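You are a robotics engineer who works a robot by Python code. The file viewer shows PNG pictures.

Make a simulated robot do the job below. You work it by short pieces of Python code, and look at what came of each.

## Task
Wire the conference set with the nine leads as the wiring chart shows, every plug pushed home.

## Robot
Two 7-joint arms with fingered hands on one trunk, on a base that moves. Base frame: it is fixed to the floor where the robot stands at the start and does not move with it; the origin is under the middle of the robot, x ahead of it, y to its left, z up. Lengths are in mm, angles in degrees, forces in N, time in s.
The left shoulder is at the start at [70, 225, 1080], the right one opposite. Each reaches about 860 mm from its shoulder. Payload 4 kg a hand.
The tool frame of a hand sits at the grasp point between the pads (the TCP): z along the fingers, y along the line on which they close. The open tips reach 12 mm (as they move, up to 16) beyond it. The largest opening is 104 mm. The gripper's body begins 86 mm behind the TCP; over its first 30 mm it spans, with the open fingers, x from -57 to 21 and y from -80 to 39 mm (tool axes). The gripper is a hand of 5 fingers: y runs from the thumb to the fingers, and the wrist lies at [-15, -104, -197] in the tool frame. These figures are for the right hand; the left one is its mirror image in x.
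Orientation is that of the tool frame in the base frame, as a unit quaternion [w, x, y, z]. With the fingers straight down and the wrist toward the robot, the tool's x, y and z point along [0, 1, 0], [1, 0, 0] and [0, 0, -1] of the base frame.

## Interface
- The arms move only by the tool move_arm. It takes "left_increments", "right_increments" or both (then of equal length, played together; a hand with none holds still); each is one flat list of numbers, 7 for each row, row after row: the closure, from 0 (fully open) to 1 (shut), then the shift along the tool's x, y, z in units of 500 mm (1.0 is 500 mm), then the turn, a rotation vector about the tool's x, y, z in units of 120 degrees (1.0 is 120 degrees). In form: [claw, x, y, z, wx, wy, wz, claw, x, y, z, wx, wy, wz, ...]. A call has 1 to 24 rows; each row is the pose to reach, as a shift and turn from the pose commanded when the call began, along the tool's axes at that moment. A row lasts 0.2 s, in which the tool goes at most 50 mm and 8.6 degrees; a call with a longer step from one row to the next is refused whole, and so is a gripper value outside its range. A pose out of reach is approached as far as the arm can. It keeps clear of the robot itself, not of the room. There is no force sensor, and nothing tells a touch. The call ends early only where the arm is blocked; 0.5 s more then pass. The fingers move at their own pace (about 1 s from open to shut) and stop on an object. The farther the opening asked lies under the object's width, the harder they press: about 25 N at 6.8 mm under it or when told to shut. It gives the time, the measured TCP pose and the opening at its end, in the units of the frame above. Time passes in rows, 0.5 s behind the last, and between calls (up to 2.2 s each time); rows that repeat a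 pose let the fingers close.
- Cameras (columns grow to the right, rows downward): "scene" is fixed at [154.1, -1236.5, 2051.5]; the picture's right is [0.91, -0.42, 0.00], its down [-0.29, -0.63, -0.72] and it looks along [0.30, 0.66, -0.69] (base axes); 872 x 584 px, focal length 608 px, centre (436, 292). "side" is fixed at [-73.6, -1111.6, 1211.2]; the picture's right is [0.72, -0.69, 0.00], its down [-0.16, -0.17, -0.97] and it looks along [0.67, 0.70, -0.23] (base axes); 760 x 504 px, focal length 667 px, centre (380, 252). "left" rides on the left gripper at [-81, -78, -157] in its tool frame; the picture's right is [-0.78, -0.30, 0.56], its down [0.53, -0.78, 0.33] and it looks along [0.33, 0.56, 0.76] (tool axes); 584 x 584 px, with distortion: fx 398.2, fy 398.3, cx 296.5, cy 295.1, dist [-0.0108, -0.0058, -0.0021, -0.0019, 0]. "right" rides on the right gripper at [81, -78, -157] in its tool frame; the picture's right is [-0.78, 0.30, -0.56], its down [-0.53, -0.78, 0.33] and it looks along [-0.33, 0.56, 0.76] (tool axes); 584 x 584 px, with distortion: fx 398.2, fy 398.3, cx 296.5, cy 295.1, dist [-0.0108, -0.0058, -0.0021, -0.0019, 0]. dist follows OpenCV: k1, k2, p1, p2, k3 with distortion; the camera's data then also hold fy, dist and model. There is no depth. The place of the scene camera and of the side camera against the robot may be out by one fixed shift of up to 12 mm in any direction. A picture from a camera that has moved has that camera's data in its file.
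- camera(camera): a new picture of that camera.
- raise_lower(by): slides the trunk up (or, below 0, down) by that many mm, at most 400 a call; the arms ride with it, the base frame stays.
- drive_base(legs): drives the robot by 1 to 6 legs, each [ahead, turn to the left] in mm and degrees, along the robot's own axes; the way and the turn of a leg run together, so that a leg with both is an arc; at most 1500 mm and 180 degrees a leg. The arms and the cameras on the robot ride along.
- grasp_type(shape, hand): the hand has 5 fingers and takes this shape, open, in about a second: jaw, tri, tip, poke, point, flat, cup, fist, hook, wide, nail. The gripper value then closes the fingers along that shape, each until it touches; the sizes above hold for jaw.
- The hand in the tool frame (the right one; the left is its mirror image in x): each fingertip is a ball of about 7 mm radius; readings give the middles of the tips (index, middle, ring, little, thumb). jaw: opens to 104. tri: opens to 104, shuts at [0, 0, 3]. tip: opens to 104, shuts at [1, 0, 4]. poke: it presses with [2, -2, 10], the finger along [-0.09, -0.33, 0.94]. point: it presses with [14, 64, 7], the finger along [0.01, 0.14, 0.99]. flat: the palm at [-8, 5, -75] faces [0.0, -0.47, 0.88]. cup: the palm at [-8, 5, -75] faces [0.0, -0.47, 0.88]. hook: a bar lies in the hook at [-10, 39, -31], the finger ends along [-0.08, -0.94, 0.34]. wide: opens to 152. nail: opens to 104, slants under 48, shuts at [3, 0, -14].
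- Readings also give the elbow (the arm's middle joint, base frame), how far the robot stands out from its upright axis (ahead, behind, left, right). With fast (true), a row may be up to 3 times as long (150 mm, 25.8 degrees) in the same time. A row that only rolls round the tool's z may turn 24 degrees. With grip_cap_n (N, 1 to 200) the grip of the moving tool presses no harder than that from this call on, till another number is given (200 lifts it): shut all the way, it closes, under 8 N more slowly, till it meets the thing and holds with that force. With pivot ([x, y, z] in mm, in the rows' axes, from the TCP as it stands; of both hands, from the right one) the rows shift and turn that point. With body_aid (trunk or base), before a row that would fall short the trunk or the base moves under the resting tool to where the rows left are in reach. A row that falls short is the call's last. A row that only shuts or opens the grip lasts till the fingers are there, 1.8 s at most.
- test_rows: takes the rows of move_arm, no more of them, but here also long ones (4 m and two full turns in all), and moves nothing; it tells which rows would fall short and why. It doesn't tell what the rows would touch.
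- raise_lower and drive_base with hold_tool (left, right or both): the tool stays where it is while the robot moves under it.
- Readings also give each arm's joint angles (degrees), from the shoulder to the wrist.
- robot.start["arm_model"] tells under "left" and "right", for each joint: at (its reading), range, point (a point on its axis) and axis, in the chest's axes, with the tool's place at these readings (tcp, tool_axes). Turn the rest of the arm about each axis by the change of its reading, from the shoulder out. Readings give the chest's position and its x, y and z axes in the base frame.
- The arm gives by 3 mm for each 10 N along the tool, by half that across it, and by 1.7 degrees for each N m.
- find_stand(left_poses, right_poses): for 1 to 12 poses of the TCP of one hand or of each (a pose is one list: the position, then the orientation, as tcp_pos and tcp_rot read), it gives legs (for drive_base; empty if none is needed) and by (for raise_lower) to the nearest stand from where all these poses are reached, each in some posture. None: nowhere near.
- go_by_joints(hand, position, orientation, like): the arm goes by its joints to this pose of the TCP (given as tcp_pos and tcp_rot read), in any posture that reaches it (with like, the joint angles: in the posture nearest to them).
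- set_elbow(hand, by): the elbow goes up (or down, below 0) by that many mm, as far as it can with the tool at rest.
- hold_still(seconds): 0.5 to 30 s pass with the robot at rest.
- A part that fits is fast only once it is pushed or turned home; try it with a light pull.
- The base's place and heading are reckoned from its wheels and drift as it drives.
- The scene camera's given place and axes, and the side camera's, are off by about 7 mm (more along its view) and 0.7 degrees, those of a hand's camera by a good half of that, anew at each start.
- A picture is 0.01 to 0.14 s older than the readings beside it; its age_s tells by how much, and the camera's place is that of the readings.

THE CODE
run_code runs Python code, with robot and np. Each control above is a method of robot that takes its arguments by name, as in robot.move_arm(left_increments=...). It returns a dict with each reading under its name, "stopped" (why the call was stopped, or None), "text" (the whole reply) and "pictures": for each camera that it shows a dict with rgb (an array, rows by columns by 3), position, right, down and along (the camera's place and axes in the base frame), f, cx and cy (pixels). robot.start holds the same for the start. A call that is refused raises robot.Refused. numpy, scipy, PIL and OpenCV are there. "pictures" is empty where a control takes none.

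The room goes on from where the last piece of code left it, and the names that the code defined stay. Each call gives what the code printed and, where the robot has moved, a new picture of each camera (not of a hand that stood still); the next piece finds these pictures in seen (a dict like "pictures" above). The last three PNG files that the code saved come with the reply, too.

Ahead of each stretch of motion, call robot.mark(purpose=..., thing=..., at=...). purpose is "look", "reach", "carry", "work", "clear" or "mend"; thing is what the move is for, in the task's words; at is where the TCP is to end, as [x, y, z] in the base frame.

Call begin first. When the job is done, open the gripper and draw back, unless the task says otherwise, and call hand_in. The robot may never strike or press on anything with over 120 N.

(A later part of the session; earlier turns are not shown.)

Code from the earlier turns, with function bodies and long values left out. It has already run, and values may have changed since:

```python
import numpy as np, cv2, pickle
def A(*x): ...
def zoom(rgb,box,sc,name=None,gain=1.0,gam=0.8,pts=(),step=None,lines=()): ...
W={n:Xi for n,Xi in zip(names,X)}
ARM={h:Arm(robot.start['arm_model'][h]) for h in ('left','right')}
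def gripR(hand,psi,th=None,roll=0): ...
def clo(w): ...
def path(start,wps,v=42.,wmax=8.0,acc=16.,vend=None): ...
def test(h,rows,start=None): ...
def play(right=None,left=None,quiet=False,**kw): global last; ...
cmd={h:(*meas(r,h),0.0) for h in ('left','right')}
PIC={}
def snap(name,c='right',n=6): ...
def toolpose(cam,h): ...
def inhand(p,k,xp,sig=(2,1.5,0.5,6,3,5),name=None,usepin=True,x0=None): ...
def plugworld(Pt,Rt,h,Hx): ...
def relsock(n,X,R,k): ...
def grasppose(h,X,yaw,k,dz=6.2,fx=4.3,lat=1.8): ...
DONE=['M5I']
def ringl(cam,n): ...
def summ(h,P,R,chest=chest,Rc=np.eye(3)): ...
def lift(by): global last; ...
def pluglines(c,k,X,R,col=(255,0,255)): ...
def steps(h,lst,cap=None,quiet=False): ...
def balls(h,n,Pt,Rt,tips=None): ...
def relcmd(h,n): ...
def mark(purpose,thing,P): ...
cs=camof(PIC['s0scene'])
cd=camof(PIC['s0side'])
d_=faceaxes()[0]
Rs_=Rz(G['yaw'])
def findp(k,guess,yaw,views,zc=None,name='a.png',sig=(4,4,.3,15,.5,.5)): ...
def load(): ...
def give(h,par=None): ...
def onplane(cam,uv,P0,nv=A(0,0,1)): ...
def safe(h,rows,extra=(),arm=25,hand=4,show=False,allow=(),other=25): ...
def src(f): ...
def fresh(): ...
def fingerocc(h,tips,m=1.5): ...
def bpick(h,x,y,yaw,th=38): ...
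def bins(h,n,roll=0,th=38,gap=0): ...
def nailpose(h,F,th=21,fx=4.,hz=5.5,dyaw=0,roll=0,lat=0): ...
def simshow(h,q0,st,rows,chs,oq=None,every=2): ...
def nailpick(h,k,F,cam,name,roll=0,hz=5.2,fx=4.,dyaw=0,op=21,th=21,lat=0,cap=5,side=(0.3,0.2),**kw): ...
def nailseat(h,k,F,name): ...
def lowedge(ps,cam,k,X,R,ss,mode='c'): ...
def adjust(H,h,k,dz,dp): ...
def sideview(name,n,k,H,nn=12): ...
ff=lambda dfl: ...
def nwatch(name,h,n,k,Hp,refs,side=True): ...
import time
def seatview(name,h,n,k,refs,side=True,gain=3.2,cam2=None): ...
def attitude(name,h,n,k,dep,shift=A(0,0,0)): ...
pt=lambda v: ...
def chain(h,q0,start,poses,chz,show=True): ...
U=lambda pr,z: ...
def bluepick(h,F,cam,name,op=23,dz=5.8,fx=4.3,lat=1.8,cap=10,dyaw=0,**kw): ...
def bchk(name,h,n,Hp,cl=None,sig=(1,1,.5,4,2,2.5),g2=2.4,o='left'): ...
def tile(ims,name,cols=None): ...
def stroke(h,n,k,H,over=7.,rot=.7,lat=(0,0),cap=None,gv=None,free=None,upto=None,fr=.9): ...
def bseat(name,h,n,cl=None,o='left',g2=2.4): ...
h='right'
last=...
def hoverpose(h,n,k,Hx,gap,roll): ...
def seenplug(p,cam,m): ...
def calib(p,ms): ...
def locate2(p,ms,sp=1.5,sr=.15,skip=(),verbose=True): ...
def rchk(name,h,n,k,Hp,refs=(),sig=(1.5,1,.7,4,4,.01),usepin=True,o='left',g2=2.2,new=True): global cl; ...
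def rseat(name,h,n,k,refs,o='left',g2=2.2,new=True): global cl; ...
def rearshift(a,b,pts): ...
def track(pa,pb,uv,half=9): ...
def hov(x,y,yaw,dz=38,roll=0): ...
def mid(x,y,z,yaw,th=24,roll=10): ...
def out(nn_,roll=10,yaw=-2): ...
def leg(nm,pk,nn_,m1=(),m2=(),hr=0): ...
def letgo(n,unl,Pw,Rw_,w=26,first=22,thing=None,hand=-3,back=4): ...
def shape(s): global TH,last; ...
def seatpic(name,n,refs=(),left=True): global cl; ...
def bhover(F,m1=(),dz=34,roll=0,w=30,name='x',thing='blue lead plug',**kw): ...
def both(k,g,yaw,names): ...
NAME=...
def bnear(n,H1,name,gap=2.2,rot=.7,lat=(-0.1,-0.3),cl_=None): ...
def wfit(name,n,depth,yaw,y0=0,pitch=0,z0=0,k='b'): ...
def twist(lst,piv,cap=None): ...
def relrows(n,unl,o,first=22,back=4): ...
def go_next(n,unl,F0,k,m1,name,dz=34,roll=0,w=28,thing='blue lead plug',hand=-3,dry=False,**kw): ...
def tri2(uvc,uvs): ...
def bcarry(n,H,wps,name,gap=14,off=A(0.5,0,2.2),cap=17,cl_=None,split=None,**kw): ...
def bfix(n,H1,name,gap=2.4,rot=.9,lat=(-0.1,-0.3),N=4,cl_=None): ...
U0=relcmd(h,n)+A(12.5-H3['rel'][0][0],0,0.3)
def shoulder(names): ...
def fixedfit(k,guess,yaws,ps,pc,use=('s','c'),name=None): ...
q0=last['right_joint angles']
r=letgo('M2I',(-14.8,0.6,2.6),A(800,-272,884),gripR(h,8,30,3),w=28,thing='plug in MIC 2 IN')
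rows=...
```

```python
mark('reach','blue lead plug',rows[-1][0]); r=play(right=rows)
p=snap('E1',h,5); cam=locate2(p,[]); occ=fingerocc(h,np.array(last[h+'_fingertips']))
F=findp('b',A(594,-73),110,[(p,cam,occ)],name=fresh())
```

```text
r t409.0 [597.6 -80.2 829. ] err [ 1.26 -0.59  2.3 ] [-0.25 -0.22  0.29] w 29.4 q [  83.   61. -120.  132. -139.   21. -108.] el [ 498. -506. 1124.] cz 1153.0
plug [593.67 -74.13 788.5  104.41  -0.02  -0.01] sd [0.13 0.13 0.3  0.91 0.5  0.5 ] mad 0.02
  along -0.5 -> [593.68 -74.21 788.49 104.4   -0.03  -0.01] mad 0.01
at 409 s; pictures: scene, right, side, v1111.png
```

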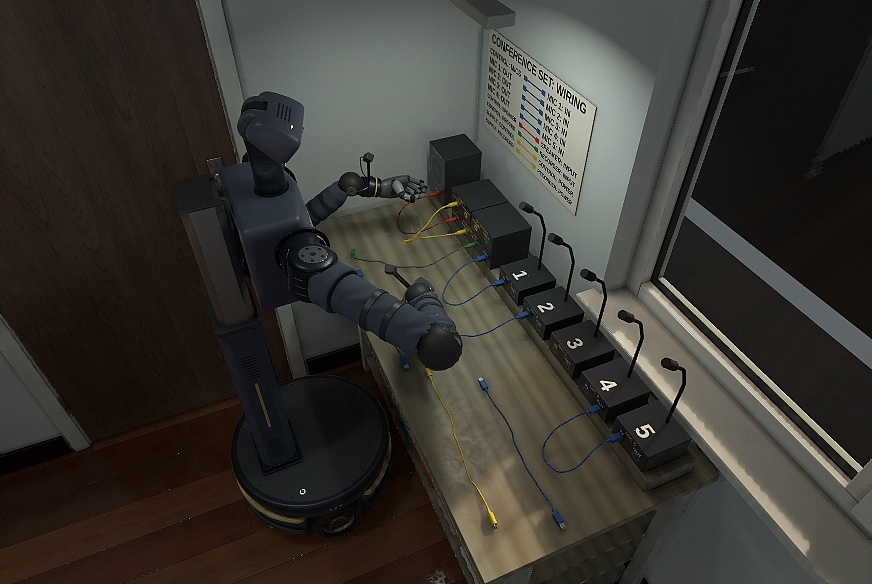

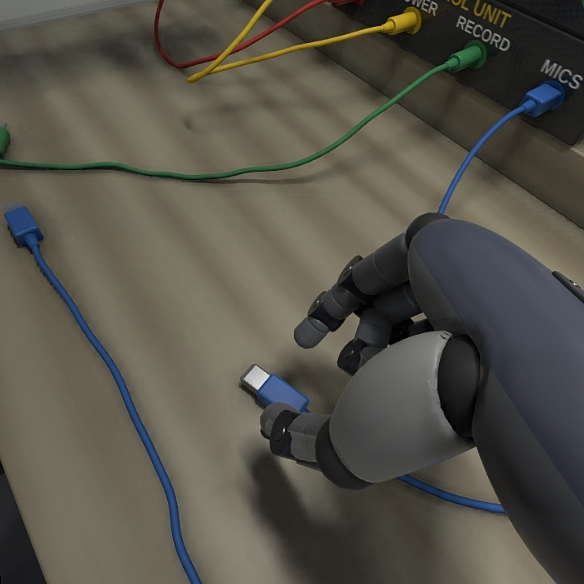

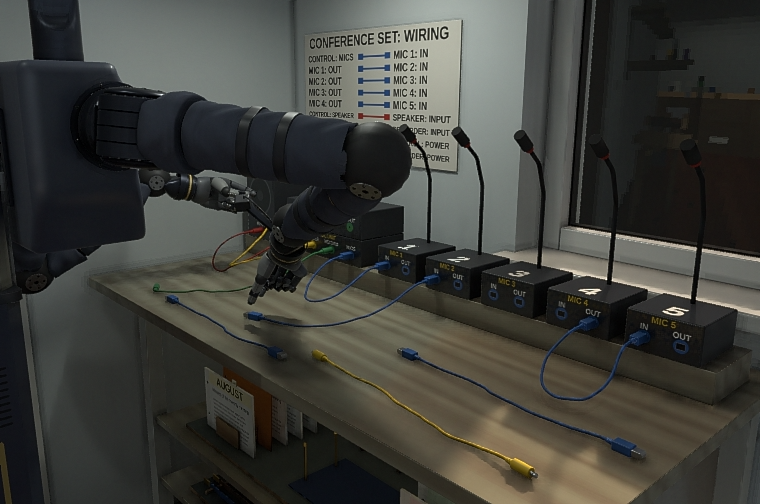

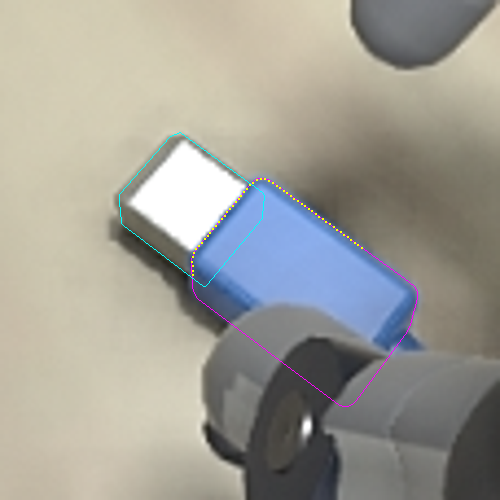

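```python
n='M1O'
for dy in (0,5):
    Pg,Rg=grasppose(h,F['X'],F['x'][3]+dy,'b',4.6,3.8,1.8); o=clo(23); u=cmd[h][0]-Pg
    r1=path((cmd[h][0],cmd[h][1],o),[(Pg+A(u[0]*.15,u[1]*.15,u[2]*.42),Rg,o),(Pg,Rg,o)],v=24,acc=10,vend=4)
    Ph,Rh=bins(h,n,0,32,14)
    r2=path(r1[-1],[(Pg+A(3,0,16),Rg,1.),(*mid(670,-100,865,88,30,0),1.),(*mid(760,-185,885,35,27,8),1.),(Ph,Rh,1.)],v=40,acc=11,vend=4)
    print(dy,len(r1),len(r2),test(h,r1+r2[::2]+[r2[-1]]))
    out_=simshow(h,last['right_joint angles'],cmd[h],r1+r2,np.array(last['chest position']),every=3)
```

```text
0 7 21 every row is in reach
   0 [596. -79. 827.] [  78.   62. -116.  133. -144.   23. -104.] 0.0 [ 493. -508. 1110.]
   3 [596. -78. 812.] [  41.   63.  -83.  138. -162.   41.  -93.] 0.0 [ 439. -511. 1029.]
   6 [596. -77. 793.] [  32.   62.  -76.  135. -163.   41.  -96.] 0.0 [ 424. -506. 1008.]
   9 [621. -82. 837.] [  38.   62.  -73.  139. -156.   48.  -95.] 0.0 [ 439. -508. 1023.]
   12 [ 694. -118.  873.] [  43.   58.  -65.  138. -154.   68.  -79.] 0.0 [ 465. -495. 1019.]
   15 [ 730. -159.  882.] [  45.   53.  -61.  134. -153.   87.  -64.] 0.0 [ 484. -480. 1011.]
   18 [ 769. -189.  884.] [  47.   45.  -59.  126. -154.  103.  -50.] 0.0 [ 516. -447.  995.]
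   21 [ 801. -200.  874.] [  49.   36.  -61.  116. -162.  114.  -39.] 0.0 [ 543. -406.  979.]
   24 [ 819. -204.  865.] [  64.   34.  -81.  108. -152.  114.  -19.] 0.0 [ 585. -395. 1033.]
   27 [ 826. -205.  861.] [  67.   32.  -85.  104. -150.  115.  -14.] 0.0 [ 596. -384. 1042.]
28 rows err 0.0 margin 0 end 0 step 23 {'table': 0, 'mics': 34, 'plinth': 41, 'gooseneck': 57}
5 7 22 every row is in reach
   0 [596. -79. 826.] [  79.   62. -117.  133. -143.   23. -105.] 0.0 [ 494. -508. 1111.]
   3 [597. -78. 808.] [  51.   64.  -93.  136. -159.   36.  -94.] 0.0 [ 456. -512. 1049.]
   6 [597. -77. 793.] [  49.   63.  -93.  134. -162.   34.  -93.] 0.0 [ 456. -509. 1041.]
   9 [619. -81. 835.] [  55.   64.  -91.  137. -155.   41.  -91.] 0.0 [ 462. -512. 1059.]
   12 [ 683. -108.  869.] [  57.   60.  -83.  138. -156.   62.  -74.] 0.0 [ 481. -502. 1057.]
   15 [ 721. -149.  881.] [  58.   57.  -78.  136. -152.   79.  -59.] 0.0 [ 496. -492. 1055.]
   18 [ 758. -184.  885.] [  60.   52.  -74.  128. -148.   95.  -45.] 0.0 [ 522. -471. 1048.]
   21 [ 794. -198.  877.] [  60.   42.  -74.  118. -151.  108.  -32.] 0.0 [ 555. -432. 1030.]
   24 [ 815. -203.  867.] [  60.   35.  -76.  110. -156.  115.  -24.] 0.0 [ 575. -399. 1017.]
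   27 [ 825. -205.  862.] [  67.   33.  -85.  105. -150.  115.  -15.] 0.0 [ 595. -386. 1042.]
   28 [ 826. -205.  861.] [  67.   32.  -86.  104. -150.  115.  -14.] 0.0 [ 596. -385. 1043.]
29 rows err 0.0 margin 0 end 0 step 15 {'table': 0, 'mics': 34, 'plinth': 41, 'gooseneck': 57}
at 409 s; pictures: scene, side
```

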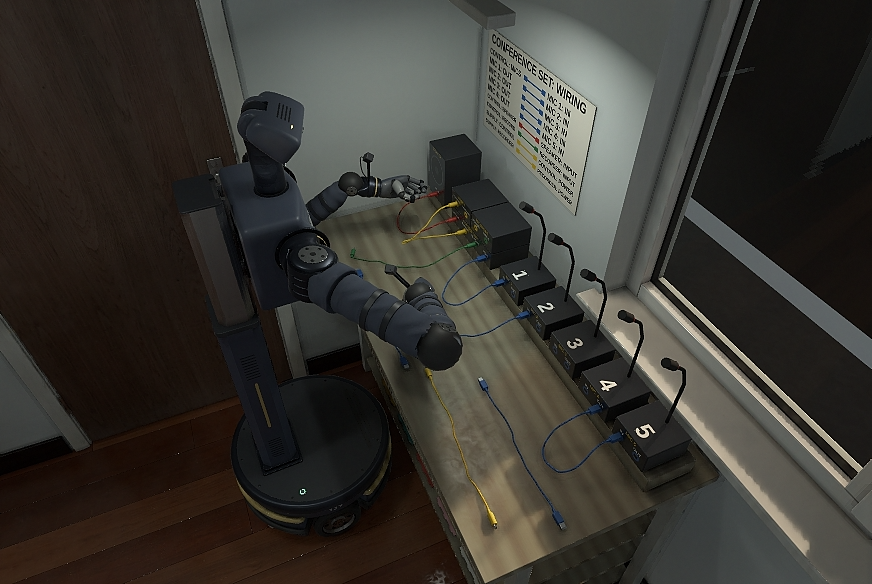

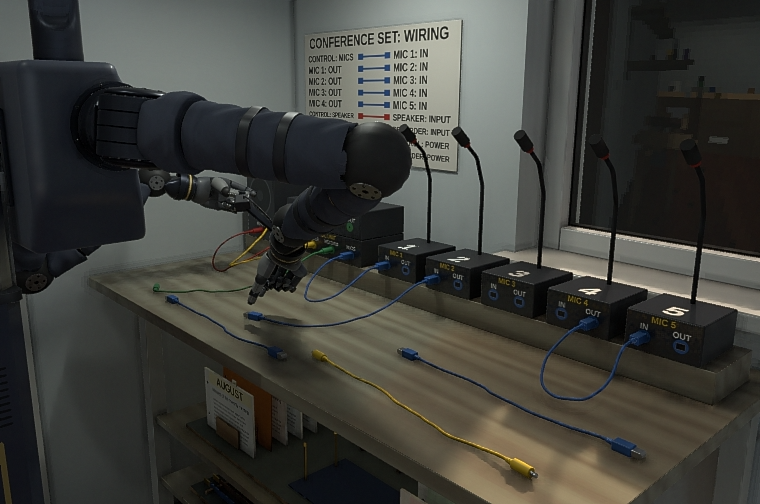

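```python
mark('reach','blue lead plug',grasppose(h,F['X'],F['x'][3],'b')[0])
H=bluepick(h,F,cam,'E2',op=24,dz=4.8,fx=3.8,cap=12,dyaw=4)
```

```text
7 rows; err 0.0 margin 0 end 0 step 16 q [  47.   63.  -92.  134. -164.   34.  -91.] elbow [ 451. -510. 1038.] {('table', 'hand'): -2} other None | every row is in reach 
r t411.6 [596.7 -79.7 794.3] err [ 0.25 -1.4   3.19] [-0.22  0.06  0.09] w 7.2 q [  52.   63.  -96.  134. -164.   34.  -90.] el [ 458. -512. 1046.] cz 1152.3
true-target [ 0.8  -2.39  0.21] [ 1.3 10.7  3.4] [ -0.8 -14.    2.7] []
in hand [ 4.87  1.5  -4.76  0.39 -0.62 -0.78] sd [0.09 0.22 0.37 0.64 0.98 2.09] mad 0.07 98 tip [30.07  1.67 -5.03]
at 412 s; pictures: scene, right, side, v1112.png
```

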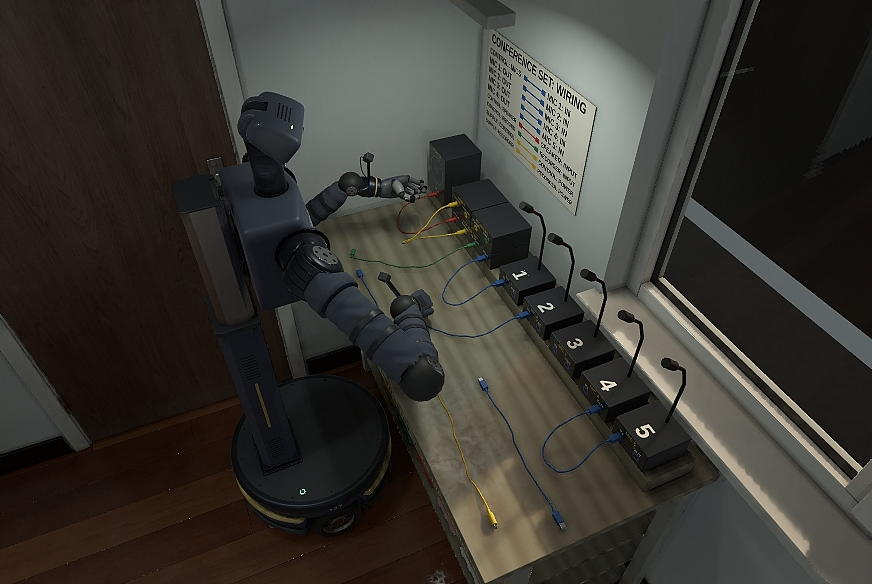

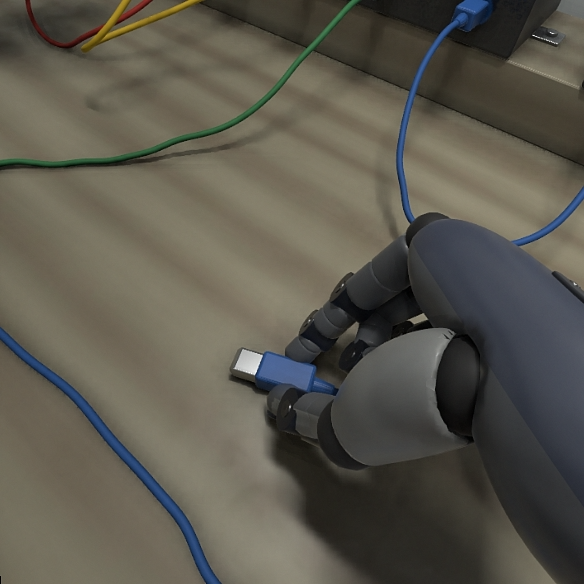

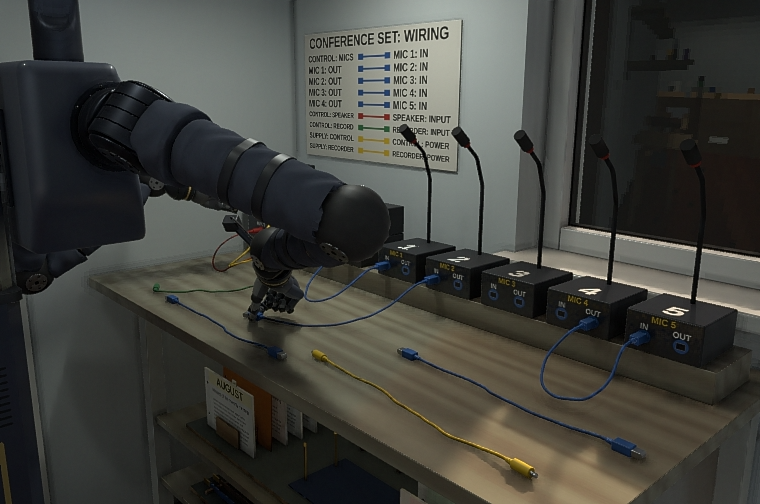

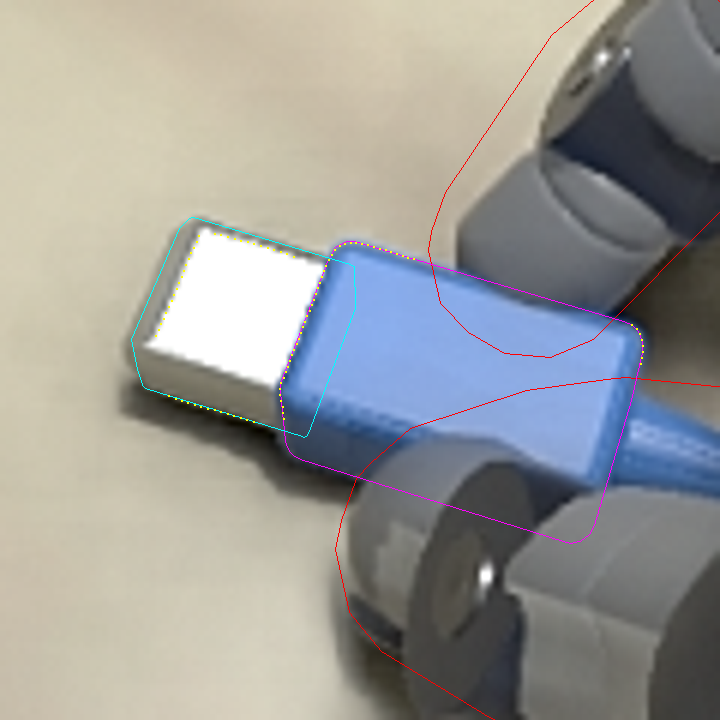

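```python
H1=bcarry(n,H,[mid(650,-125,850,90,31,0),mid(748,-192,880,38,27,8)],'E3',cap=18)
```

```text
21 rows; err 0.0 margin 0 end 3 step 7 q [  66.   33.  -85.  104. -151.  115.  -14.] elbow [ 593. -385. 1037.] {('table', 'hand'): 5, ('mics', 'hand'): 9, ('plinth', 'hand'): 20, ('gooseneck', 'hand'): 42} other None | every row is in reach 
r t416.2 [ 826.  -207.9  861. ] err [ 2.07 -1.8   3.4 ] [-0.13  0.03  0.02] w 6.4 q [  76.   32.  -96.  104. -142.  111.   -7.] el [ 609. -387. 1078.] cz 1151.9
in hand [ 4.98  1.77 -4.68  0.14  0.07 -0.13] sd [0.1  0.22 0.44 0.81 1.18 1.41] mad 0.05 69 tip [30.18  1.83 -4.65]
  true-cmd [ 1.41 -0.74  3.04] load [-2.3  -0.53 -0.03] ['M1O', 'M2O'] 
  TIP M1O [-13.58  -0.56   0.97] ang [-0.22  0.15  0.07]
[1.0, 10.0, 4.0] [-0.8, -14.0, 2.7]
at 416 s; pictures: scene, right, side, v1113.png
```

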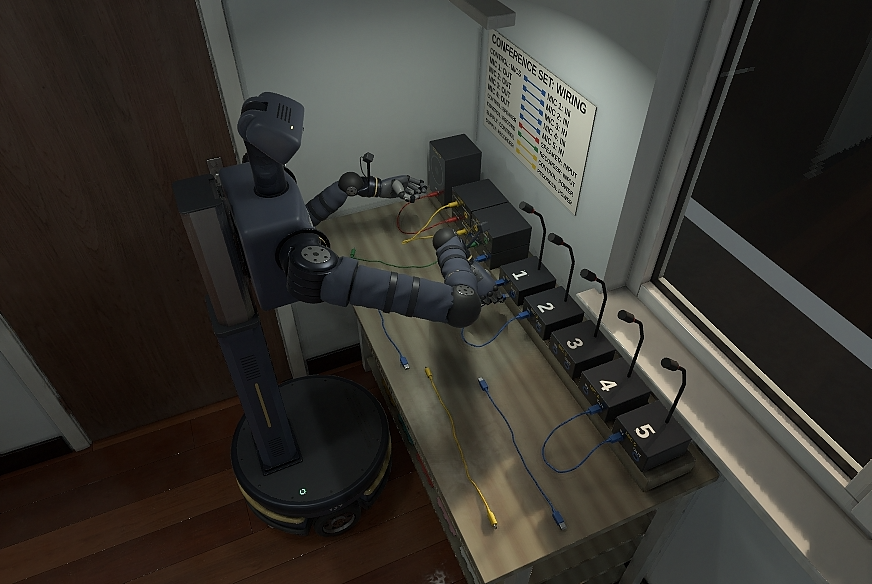

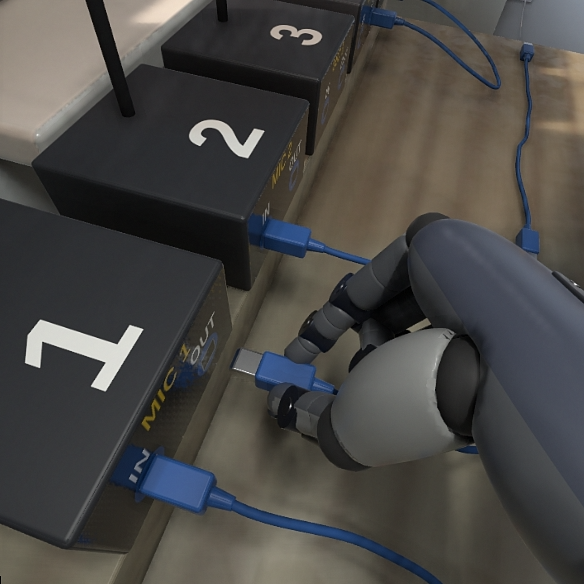

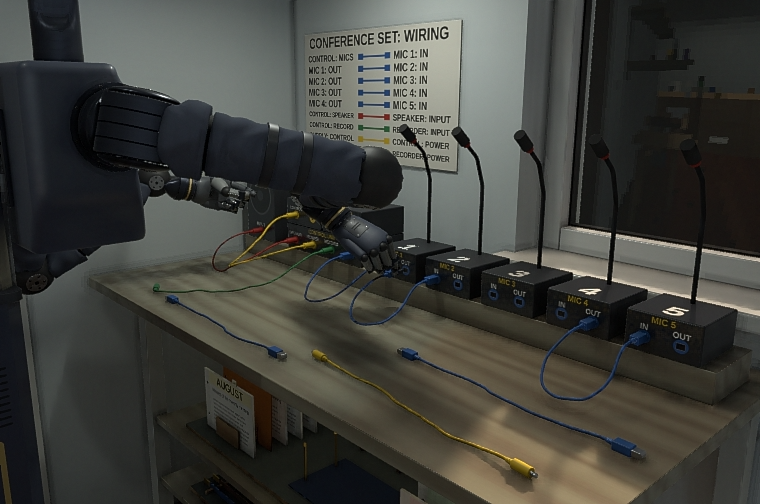

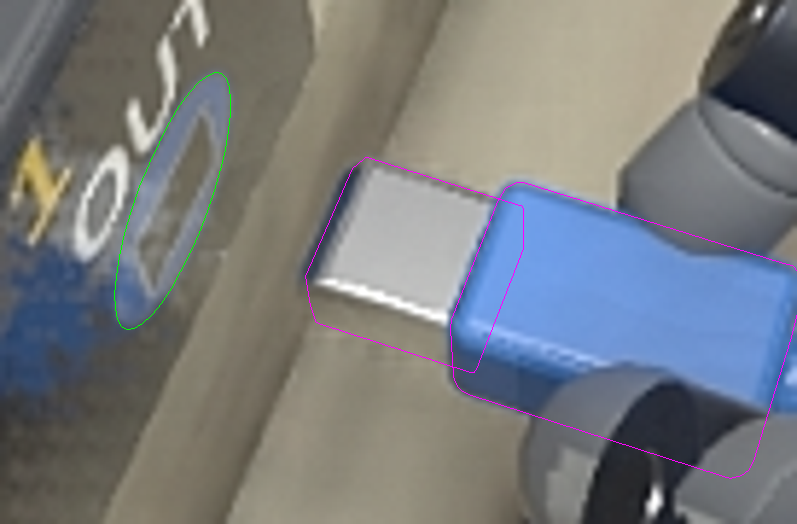

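```python
def bchk(name,h,n,Hp,cl=None,sig=(1,1,.5,4,2,2.5),g2=2.4,o='left',new=True):
    p=snap(name,h,5) if new else PIC[name]; refs=[m for m in DONE if m!=n and np.linalg.norm(W[m]-W[n])<160]
    cam=locate2(p,refs); Pt,Rt=toolpose(cam,h)
    Hn=inhand(p,'b',Hp,sig=sig,usepin=False); X,R=plugworld(Pt,Rt,h,Hn['x']); rel=relsock(n,X,R,'b')
    print('  true-cmd',Rs_.T@(Pt-cmd[h][0]),'load',load(),'\n  TIP',n,rel[0],'ang',rel[1]); Hn.update(Pt=Pt,Rt=Rt,rel=rel,Xw=X,Rw=R,cam=cam)
    c=(cam.proj(W[n])+cam.proj(X))/2; hw=max(55,abs(cam.proj(W[n])[0]-c[0])+30); g=200/np.percentile(p['rgb'][330:430,200:400],98)
    tile([zoom(p['rgb'],(c[0]-hw,c[1]-45,c[0]+hw,c[1]+45),min(7,400/hw),None,g,lines=pluglines(cam,'b',X,R)+[(ringl(cam,n),(0,255,0))])],fresh()); time.sleep(.3); return Hn
mark('carry','blue lead plug to '+NAME[n],cmd[h][0])
last=robot.set_elbow(hand='right',by=85); print(last['stopped'],last['right_joint angles'],last['right_elbow'])
H1=bchk('E4',h,n,H1['x']); print(last['right_fingertips'][0],last['right_fingertips'][4])
```

```text
None [93.2, 27.6, -118.3, 104.2, -126.9, 98.4, 5.3] [629.1, -363.2, 1160.2]
  fix [-0.39 -1.34 -0.34 -0.03  0.    0.03] {'M1O': [0.2, -0.2], 'M2O': [-0.1, 0.0], '*M1I': [-0.2, 0.1], '*M2I': [0.1, 0.1]}
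in hand [ 4.96  1.91 -4.65  0.6   0.51 -0.13] sd [0.1  0.23 0.45 0.83 1.1  1.44] mad 0.04 67 tip [30.15  2.17 -4.43]
  true-cmd [ 1.36 -0.2   2.71] load [-1.15 -1.1  -0.03] 
  TIP M1O [-13.67   0.37   0.83] ang [0.33 0.53 0.05]
[1.0, 10.0, 4.0] [-0.4, -13.7, 2.2]
at 418 s; pictures: scene, side, v1114.png
```

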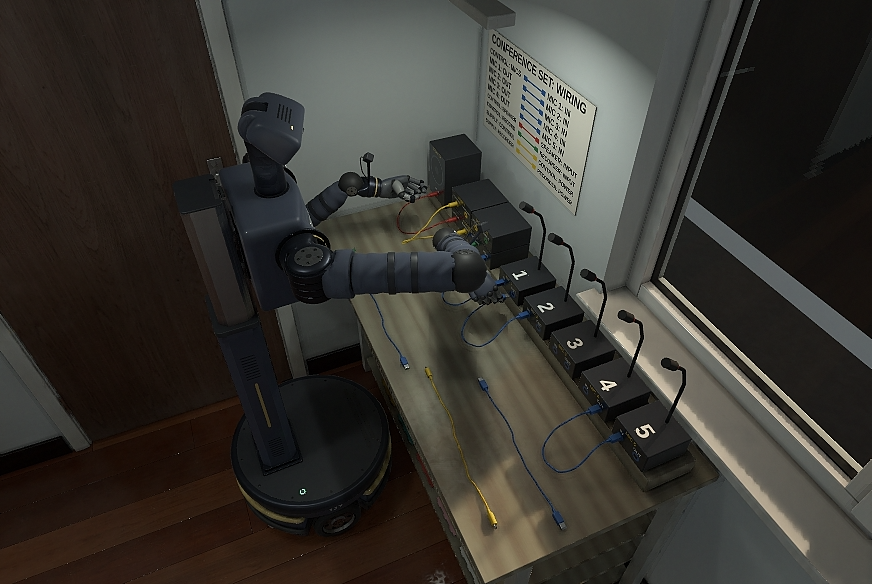

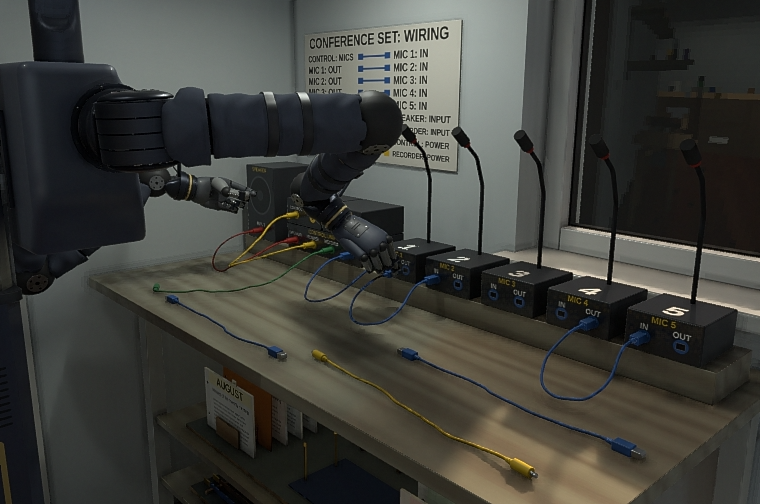

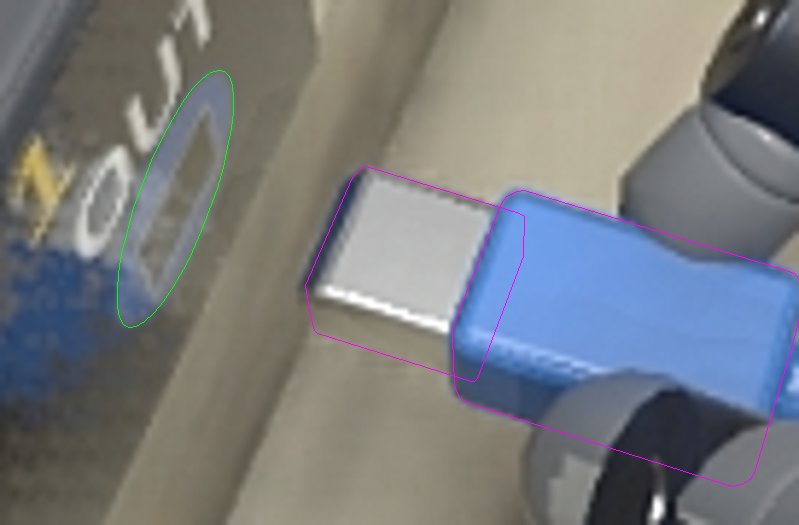

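```python
H2=bnear(n,H1,'E5',rot=.0,gap=2.3,lat=(-0.1,-0.2))
```

```text
r t418.5 [ 836.1 -209.9  858.6] err [ 0.82 -3.01  2.03] [-0.02  0.14  0.05] w 6.3 q [  93.   27. -118.  102. -127.   97.    4.] el [ 628. -361. 1157.] cz 1151.7
  fix [ 0.58  0.17  0.17 -0.02  0.    0.09] {'M1O': [0.1, -0.0], '*M1I': [-0.2, -0.0], '*M2I': [0.1, 0.1]}
in hand [ 4.97  1.89 -4.62  0.63  0.49 -0.32] sd [0.11 0.23 0.45 0.81 1.15 1.43] mad 0.05 66 tip [30.17  2.17 -4.4 ]
  true-cmd [ 0.56 -0.64  2.  ] load [-2.3   0.05  0.54] 
  TIP M1O [-3.09 -0.53 -0.89] ang [ 0.43  0.5  -0.24]
[1.0, 10.0, 4.0] [-0.4, -13.7, 2.2]
at 419 s; pictures: scene, right, side, v1115.png
```

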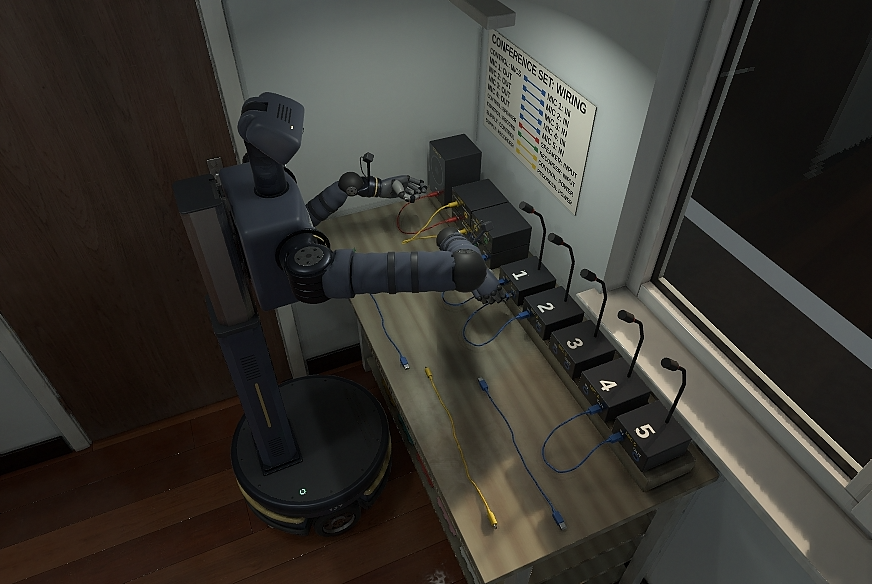

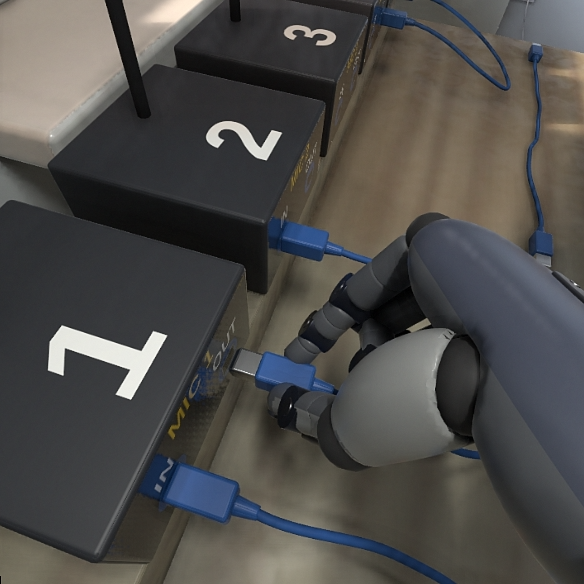

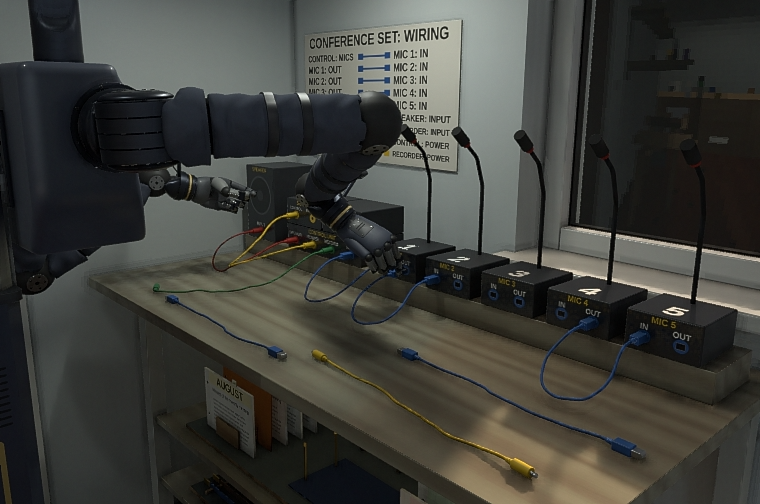

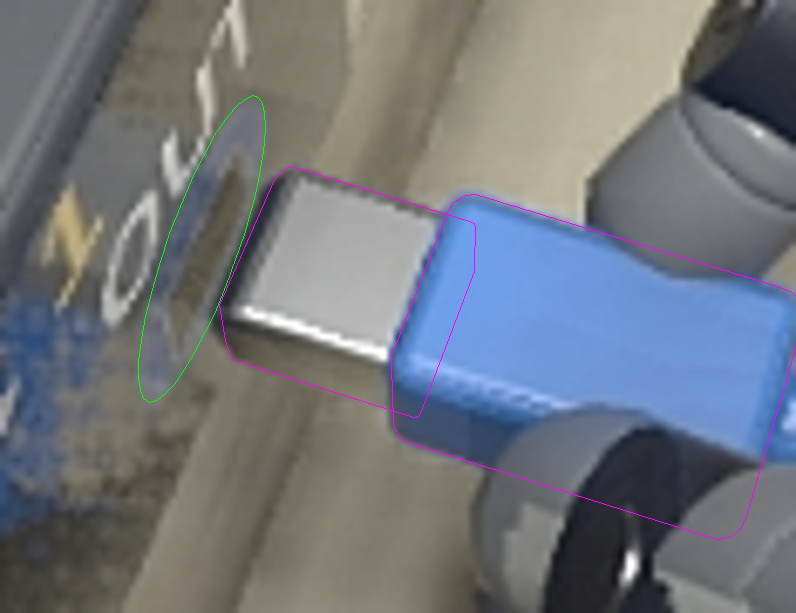

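```python
def bprobe(n,H,name,tgt=(-0.1,-0.25),gain=.75,depth=5.0):
    global U0
    t=H['rel'][0]; dy=(tgt[0]-t[1])*gain; dz=(tgt[1]-t[2])*gain; g=-t[0]
    mark('work','blue lead plug into '+NAME[n],cmd[h][0]+d_*(g+12.5)); U0=relcmd(h,n)+A(12.5+g,dy,dz)
    steps(h,[(g-1.0,dy,dz),(g+2.1,dy,dz),(g+depth,dy+.2,dz-.1)])
    Hn=bchk(name,h,n,H['x']); print(last['right_fingertips'][0],last['right_fingertips'][4],give(h)[:2]); return Hn
H3=bprobe(n,H2,'E6')
```

```text
r t419.5 [ 843.9 -207.5  860.5] err [ 0.52 -0.9   3.55] [-0.1   0.14 -0.09] w 5.5 q [  93.   27. -118.  100. -127.   97.    2.] el [ 631. -359. 1158.] cz 1151.4
  fix [-0.45 -2.25 -0.5  -0.    0.    0.06] {'M1O': [-0.3, -0.1], '*M1I': [0.1, 0.1], '*M2I': [0.4, 0.1]}
in hand [ 4.45  1.67 -4.63  1.19  0.52 -0.27] sd [0.1  0.23 0.45 0.79 1.18 1.49] mad 0.05 65 tip [29.64  2.19 -4.4 ]
  true-cmd [-0.49 -0.49  2.9 ] load [-2.3  -4.54 -0.61] 
  TIP M1O [3.42 0.15 0.34] ang [ 0.91  0.42 -0.01]
[1.0, 10.0, 4.0] [-0.4, -13.7, 2.2] (array([-1.  , -0.  , -0.19]), np.float64(0.24590047939036927))
at 419 s; pictures: scene, right, side, v1116.png
```

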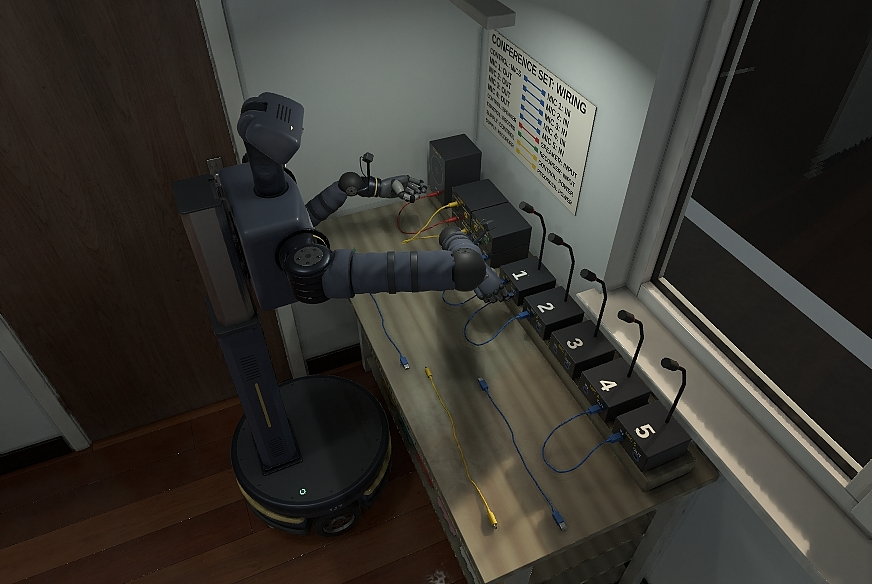

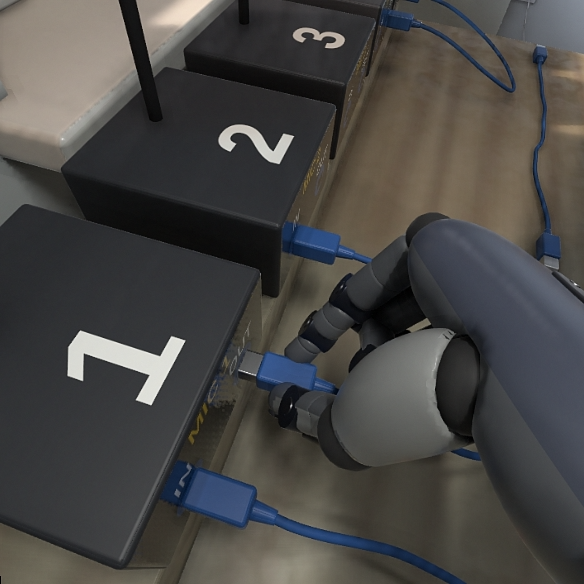

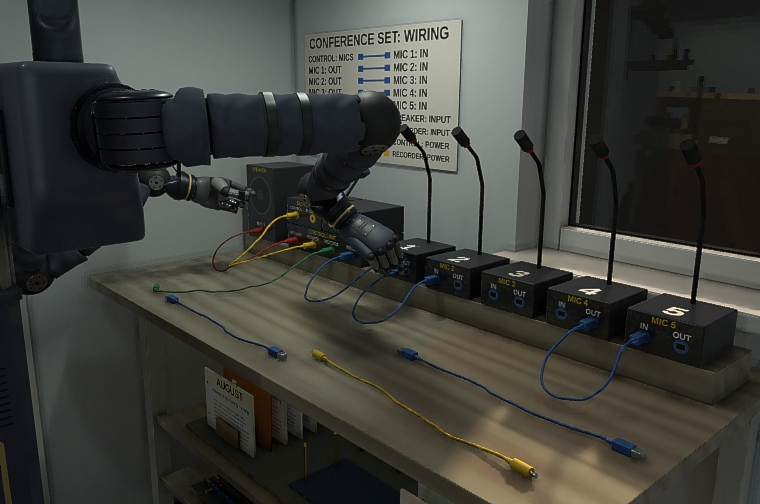

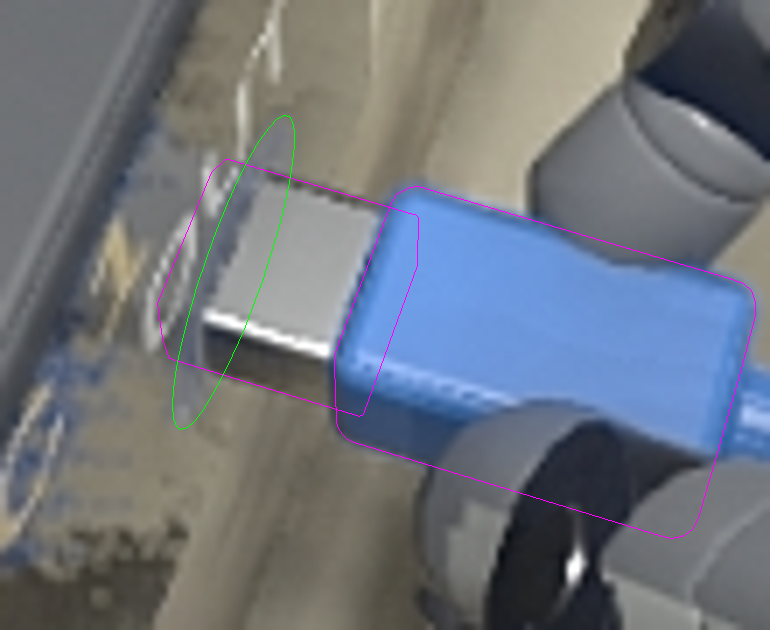

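```python
def bpush(n,name,left=1.3,tw=-3.,down=1.5,over=9.5,cap=24):
    tot=U0[0]+over-relcmd(h,n)[0]; fr=[.1,.3,.52,.72,.88,1.]; fl=[.55,.85,.92,1,1,1]; fd=[.15,.25,.35,.5,.75,1]; ft=[.55,1,1,1,1,1]
    twist([(tot*a,left*b,-down*c,tw*d) for a,b,c,d in zip(fr,fl,fd,ft)],cmd[h][0]+d_*2,cap=cap)
    return bseat2(n,name)
def bseat2(n,name):
    p=snap(name,h,5); refs=[m for m in DONE if m!=n and np.linalg.norm(W[m]-W[n])<160]; cam=locate2(p,refs,skip=[n]); Pt,Rt=toolpose(cam,h); b=balls(h,n,Pt,Rt); X=W[n]-d_*12.7
    print('  true-cmd',Rs_.T@(Pt-cmd[h][0]),'cmd',relcmd(h,n),'U0',U0,'load',load(),'pinch',(b[0]+b[1])/2,last[h+'_fingertips'][0],last[h+'_fingertips'][4])
    try: wfit(name,n,12.2,0,0)
    except Exception as e: print(e)
    c=cam.proj(X); g=190/np.percentile(p['rgb'][330:430,200:400],98); bx=(*(c-A(50,36)),*(c+A(50,36))); c0=cam.proj(W[n])
    tile([zoom(p['rgb'],bx,7,None,g,lines=pluglines(cam,'b',X,Rs_)[:1]),zoom(p['rgb'],(c0[0]-20,c0[1]-25,c0[0]+24,c0[1]+22),11,None,1.5,gam=1.)],fresh()); return cam,Pt,Rt
cam,Pt,Rt=bpush(n,'E7',left=1.3,tw=-3.2)
```

```text
r t421.0 [ 854.3 -206.3  859.6] err [-6.12 -0.62  4.15] [-0.44  0.13  0.15] w 5.5 q [  92.   24. -117.   95. -125.   98.    2.] el [ 636. -347. 1156.] cz 1150.7
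  fix [-0.38 -0.75  0.67 -0.01  0.   -0.01] {'*M2I': [-0.0, 0.1]}
  true-cmd [-6.46 -0.95  4.56] cmd [-8.73 -0.02  0.39] U0 [-18.23  -1.63   1.99] load [ -2.87 -16.57  -1.75] pinch [-14.05  -0.65   1.93] [1.1, 11.2, 4.1] [-2.4, -12.0, 2.2]
(array([12.21,  0.43,  0.09]), array([ 1.81,  0.35, -0.27])) centre [-12.98  -0.37  -0.06] mad 0.08
at 421 s; pictures: scene, right, side, v1117.png
```

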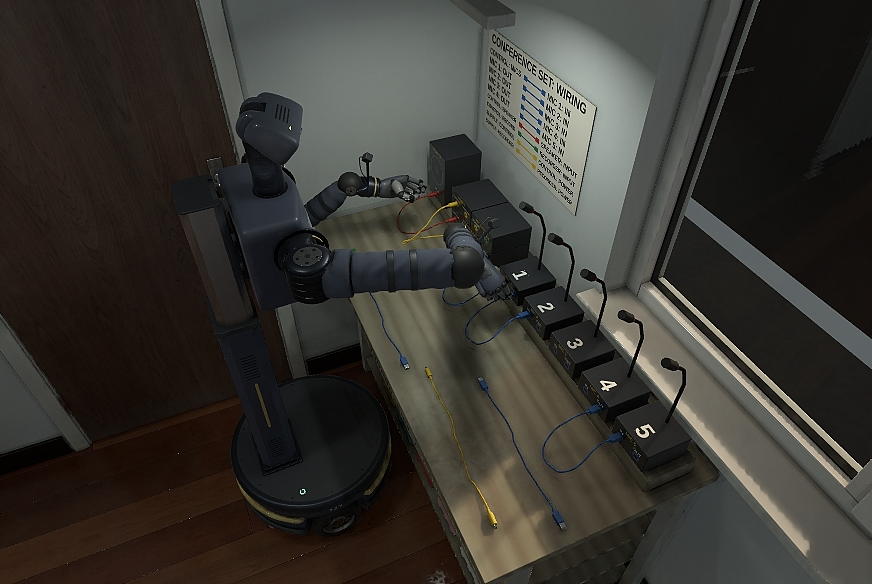

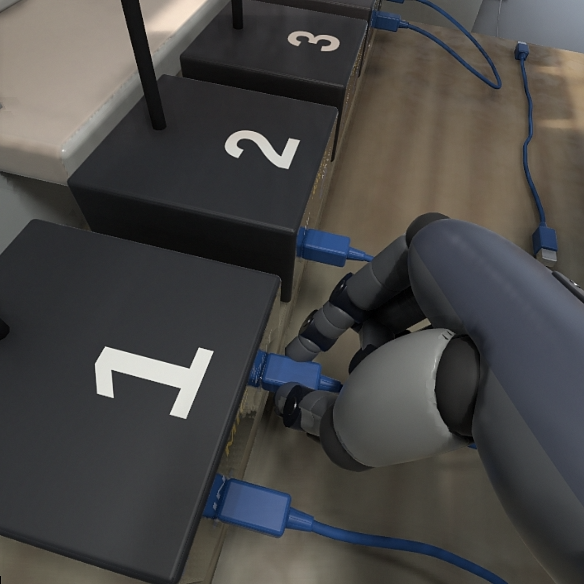

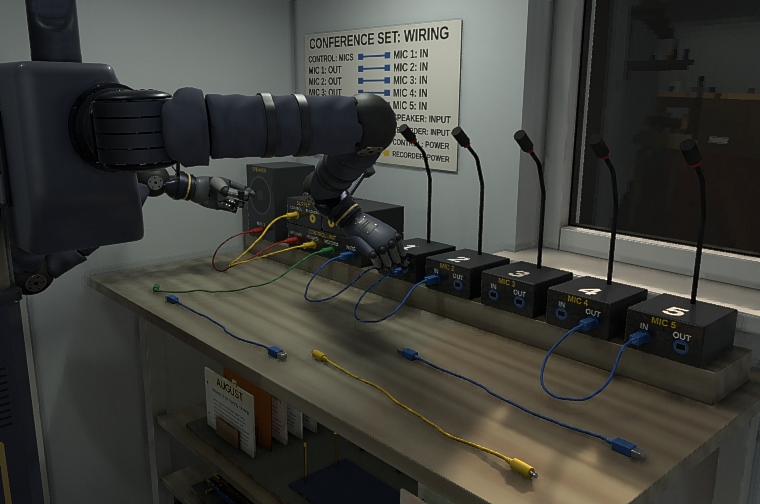

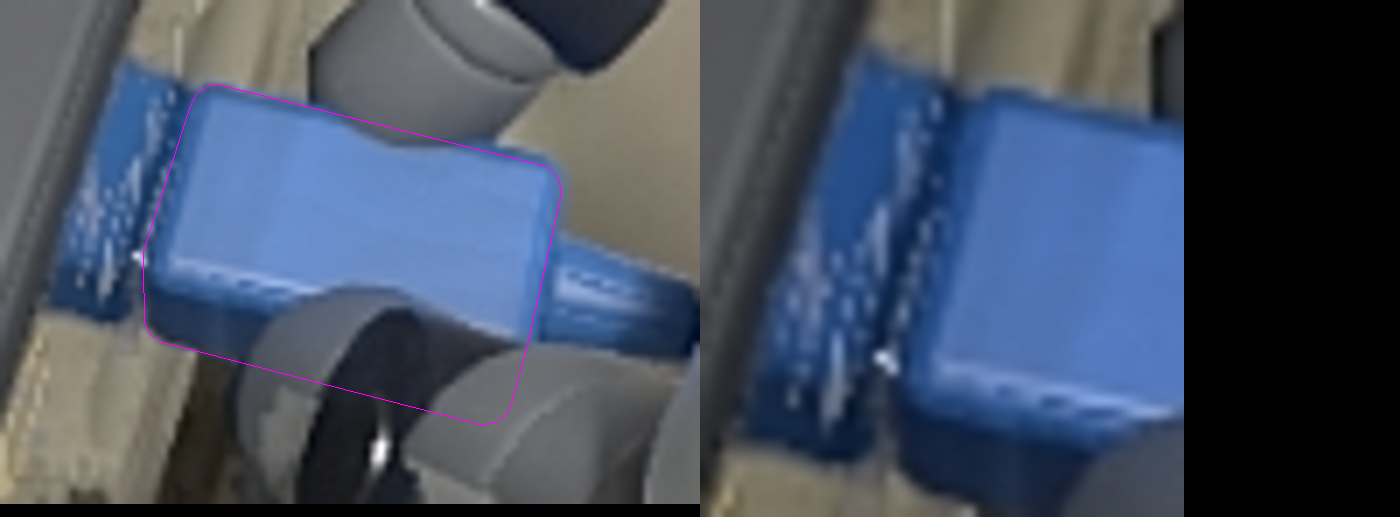

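```python
r=twist([(0.3,1.2,-0.2,-1),(1.6,1.6,-0.4,-1.5)],cmd[h][0]+d_*2,cap=25)
cam,Pt,Rt=bseat2(n,'E8')
```

```text
r t421.9 [ 856.9 -206.2  860.8] err [-5.17 -2.13  5.75] [-0.47  0.26 -0.27] w 5.5 q [  92.   24. -116.   94. -124.   98.    3.] el [ 637. -342. 1154.] cz 1150.7
  fix [ 0.16 -1.08 -0.77  0.02 -0.    0.03] {'*M1I': [-0.1, 0.1], '*M2I': [0.1, -0.1]}
  true-cmd [-6.64 -1.41  5.68] cmd [-7.13  1.64 -0.01] U0 [-18.23  -1.63   1.99] load [ -1.73 -16.57  -1.18] pinch [-13.27   1.11   1.68] [0.7, 9.9, 5.1] [-4.2, -11.8, 2.1]
(array([12.64, -0.25, -0.04]), array([-0.35, -0.  , -0.11])) centre [-12.56  -0.1   -0.04] mad 0.04
at 422 s; pictures: scene, side, v1118.png
```

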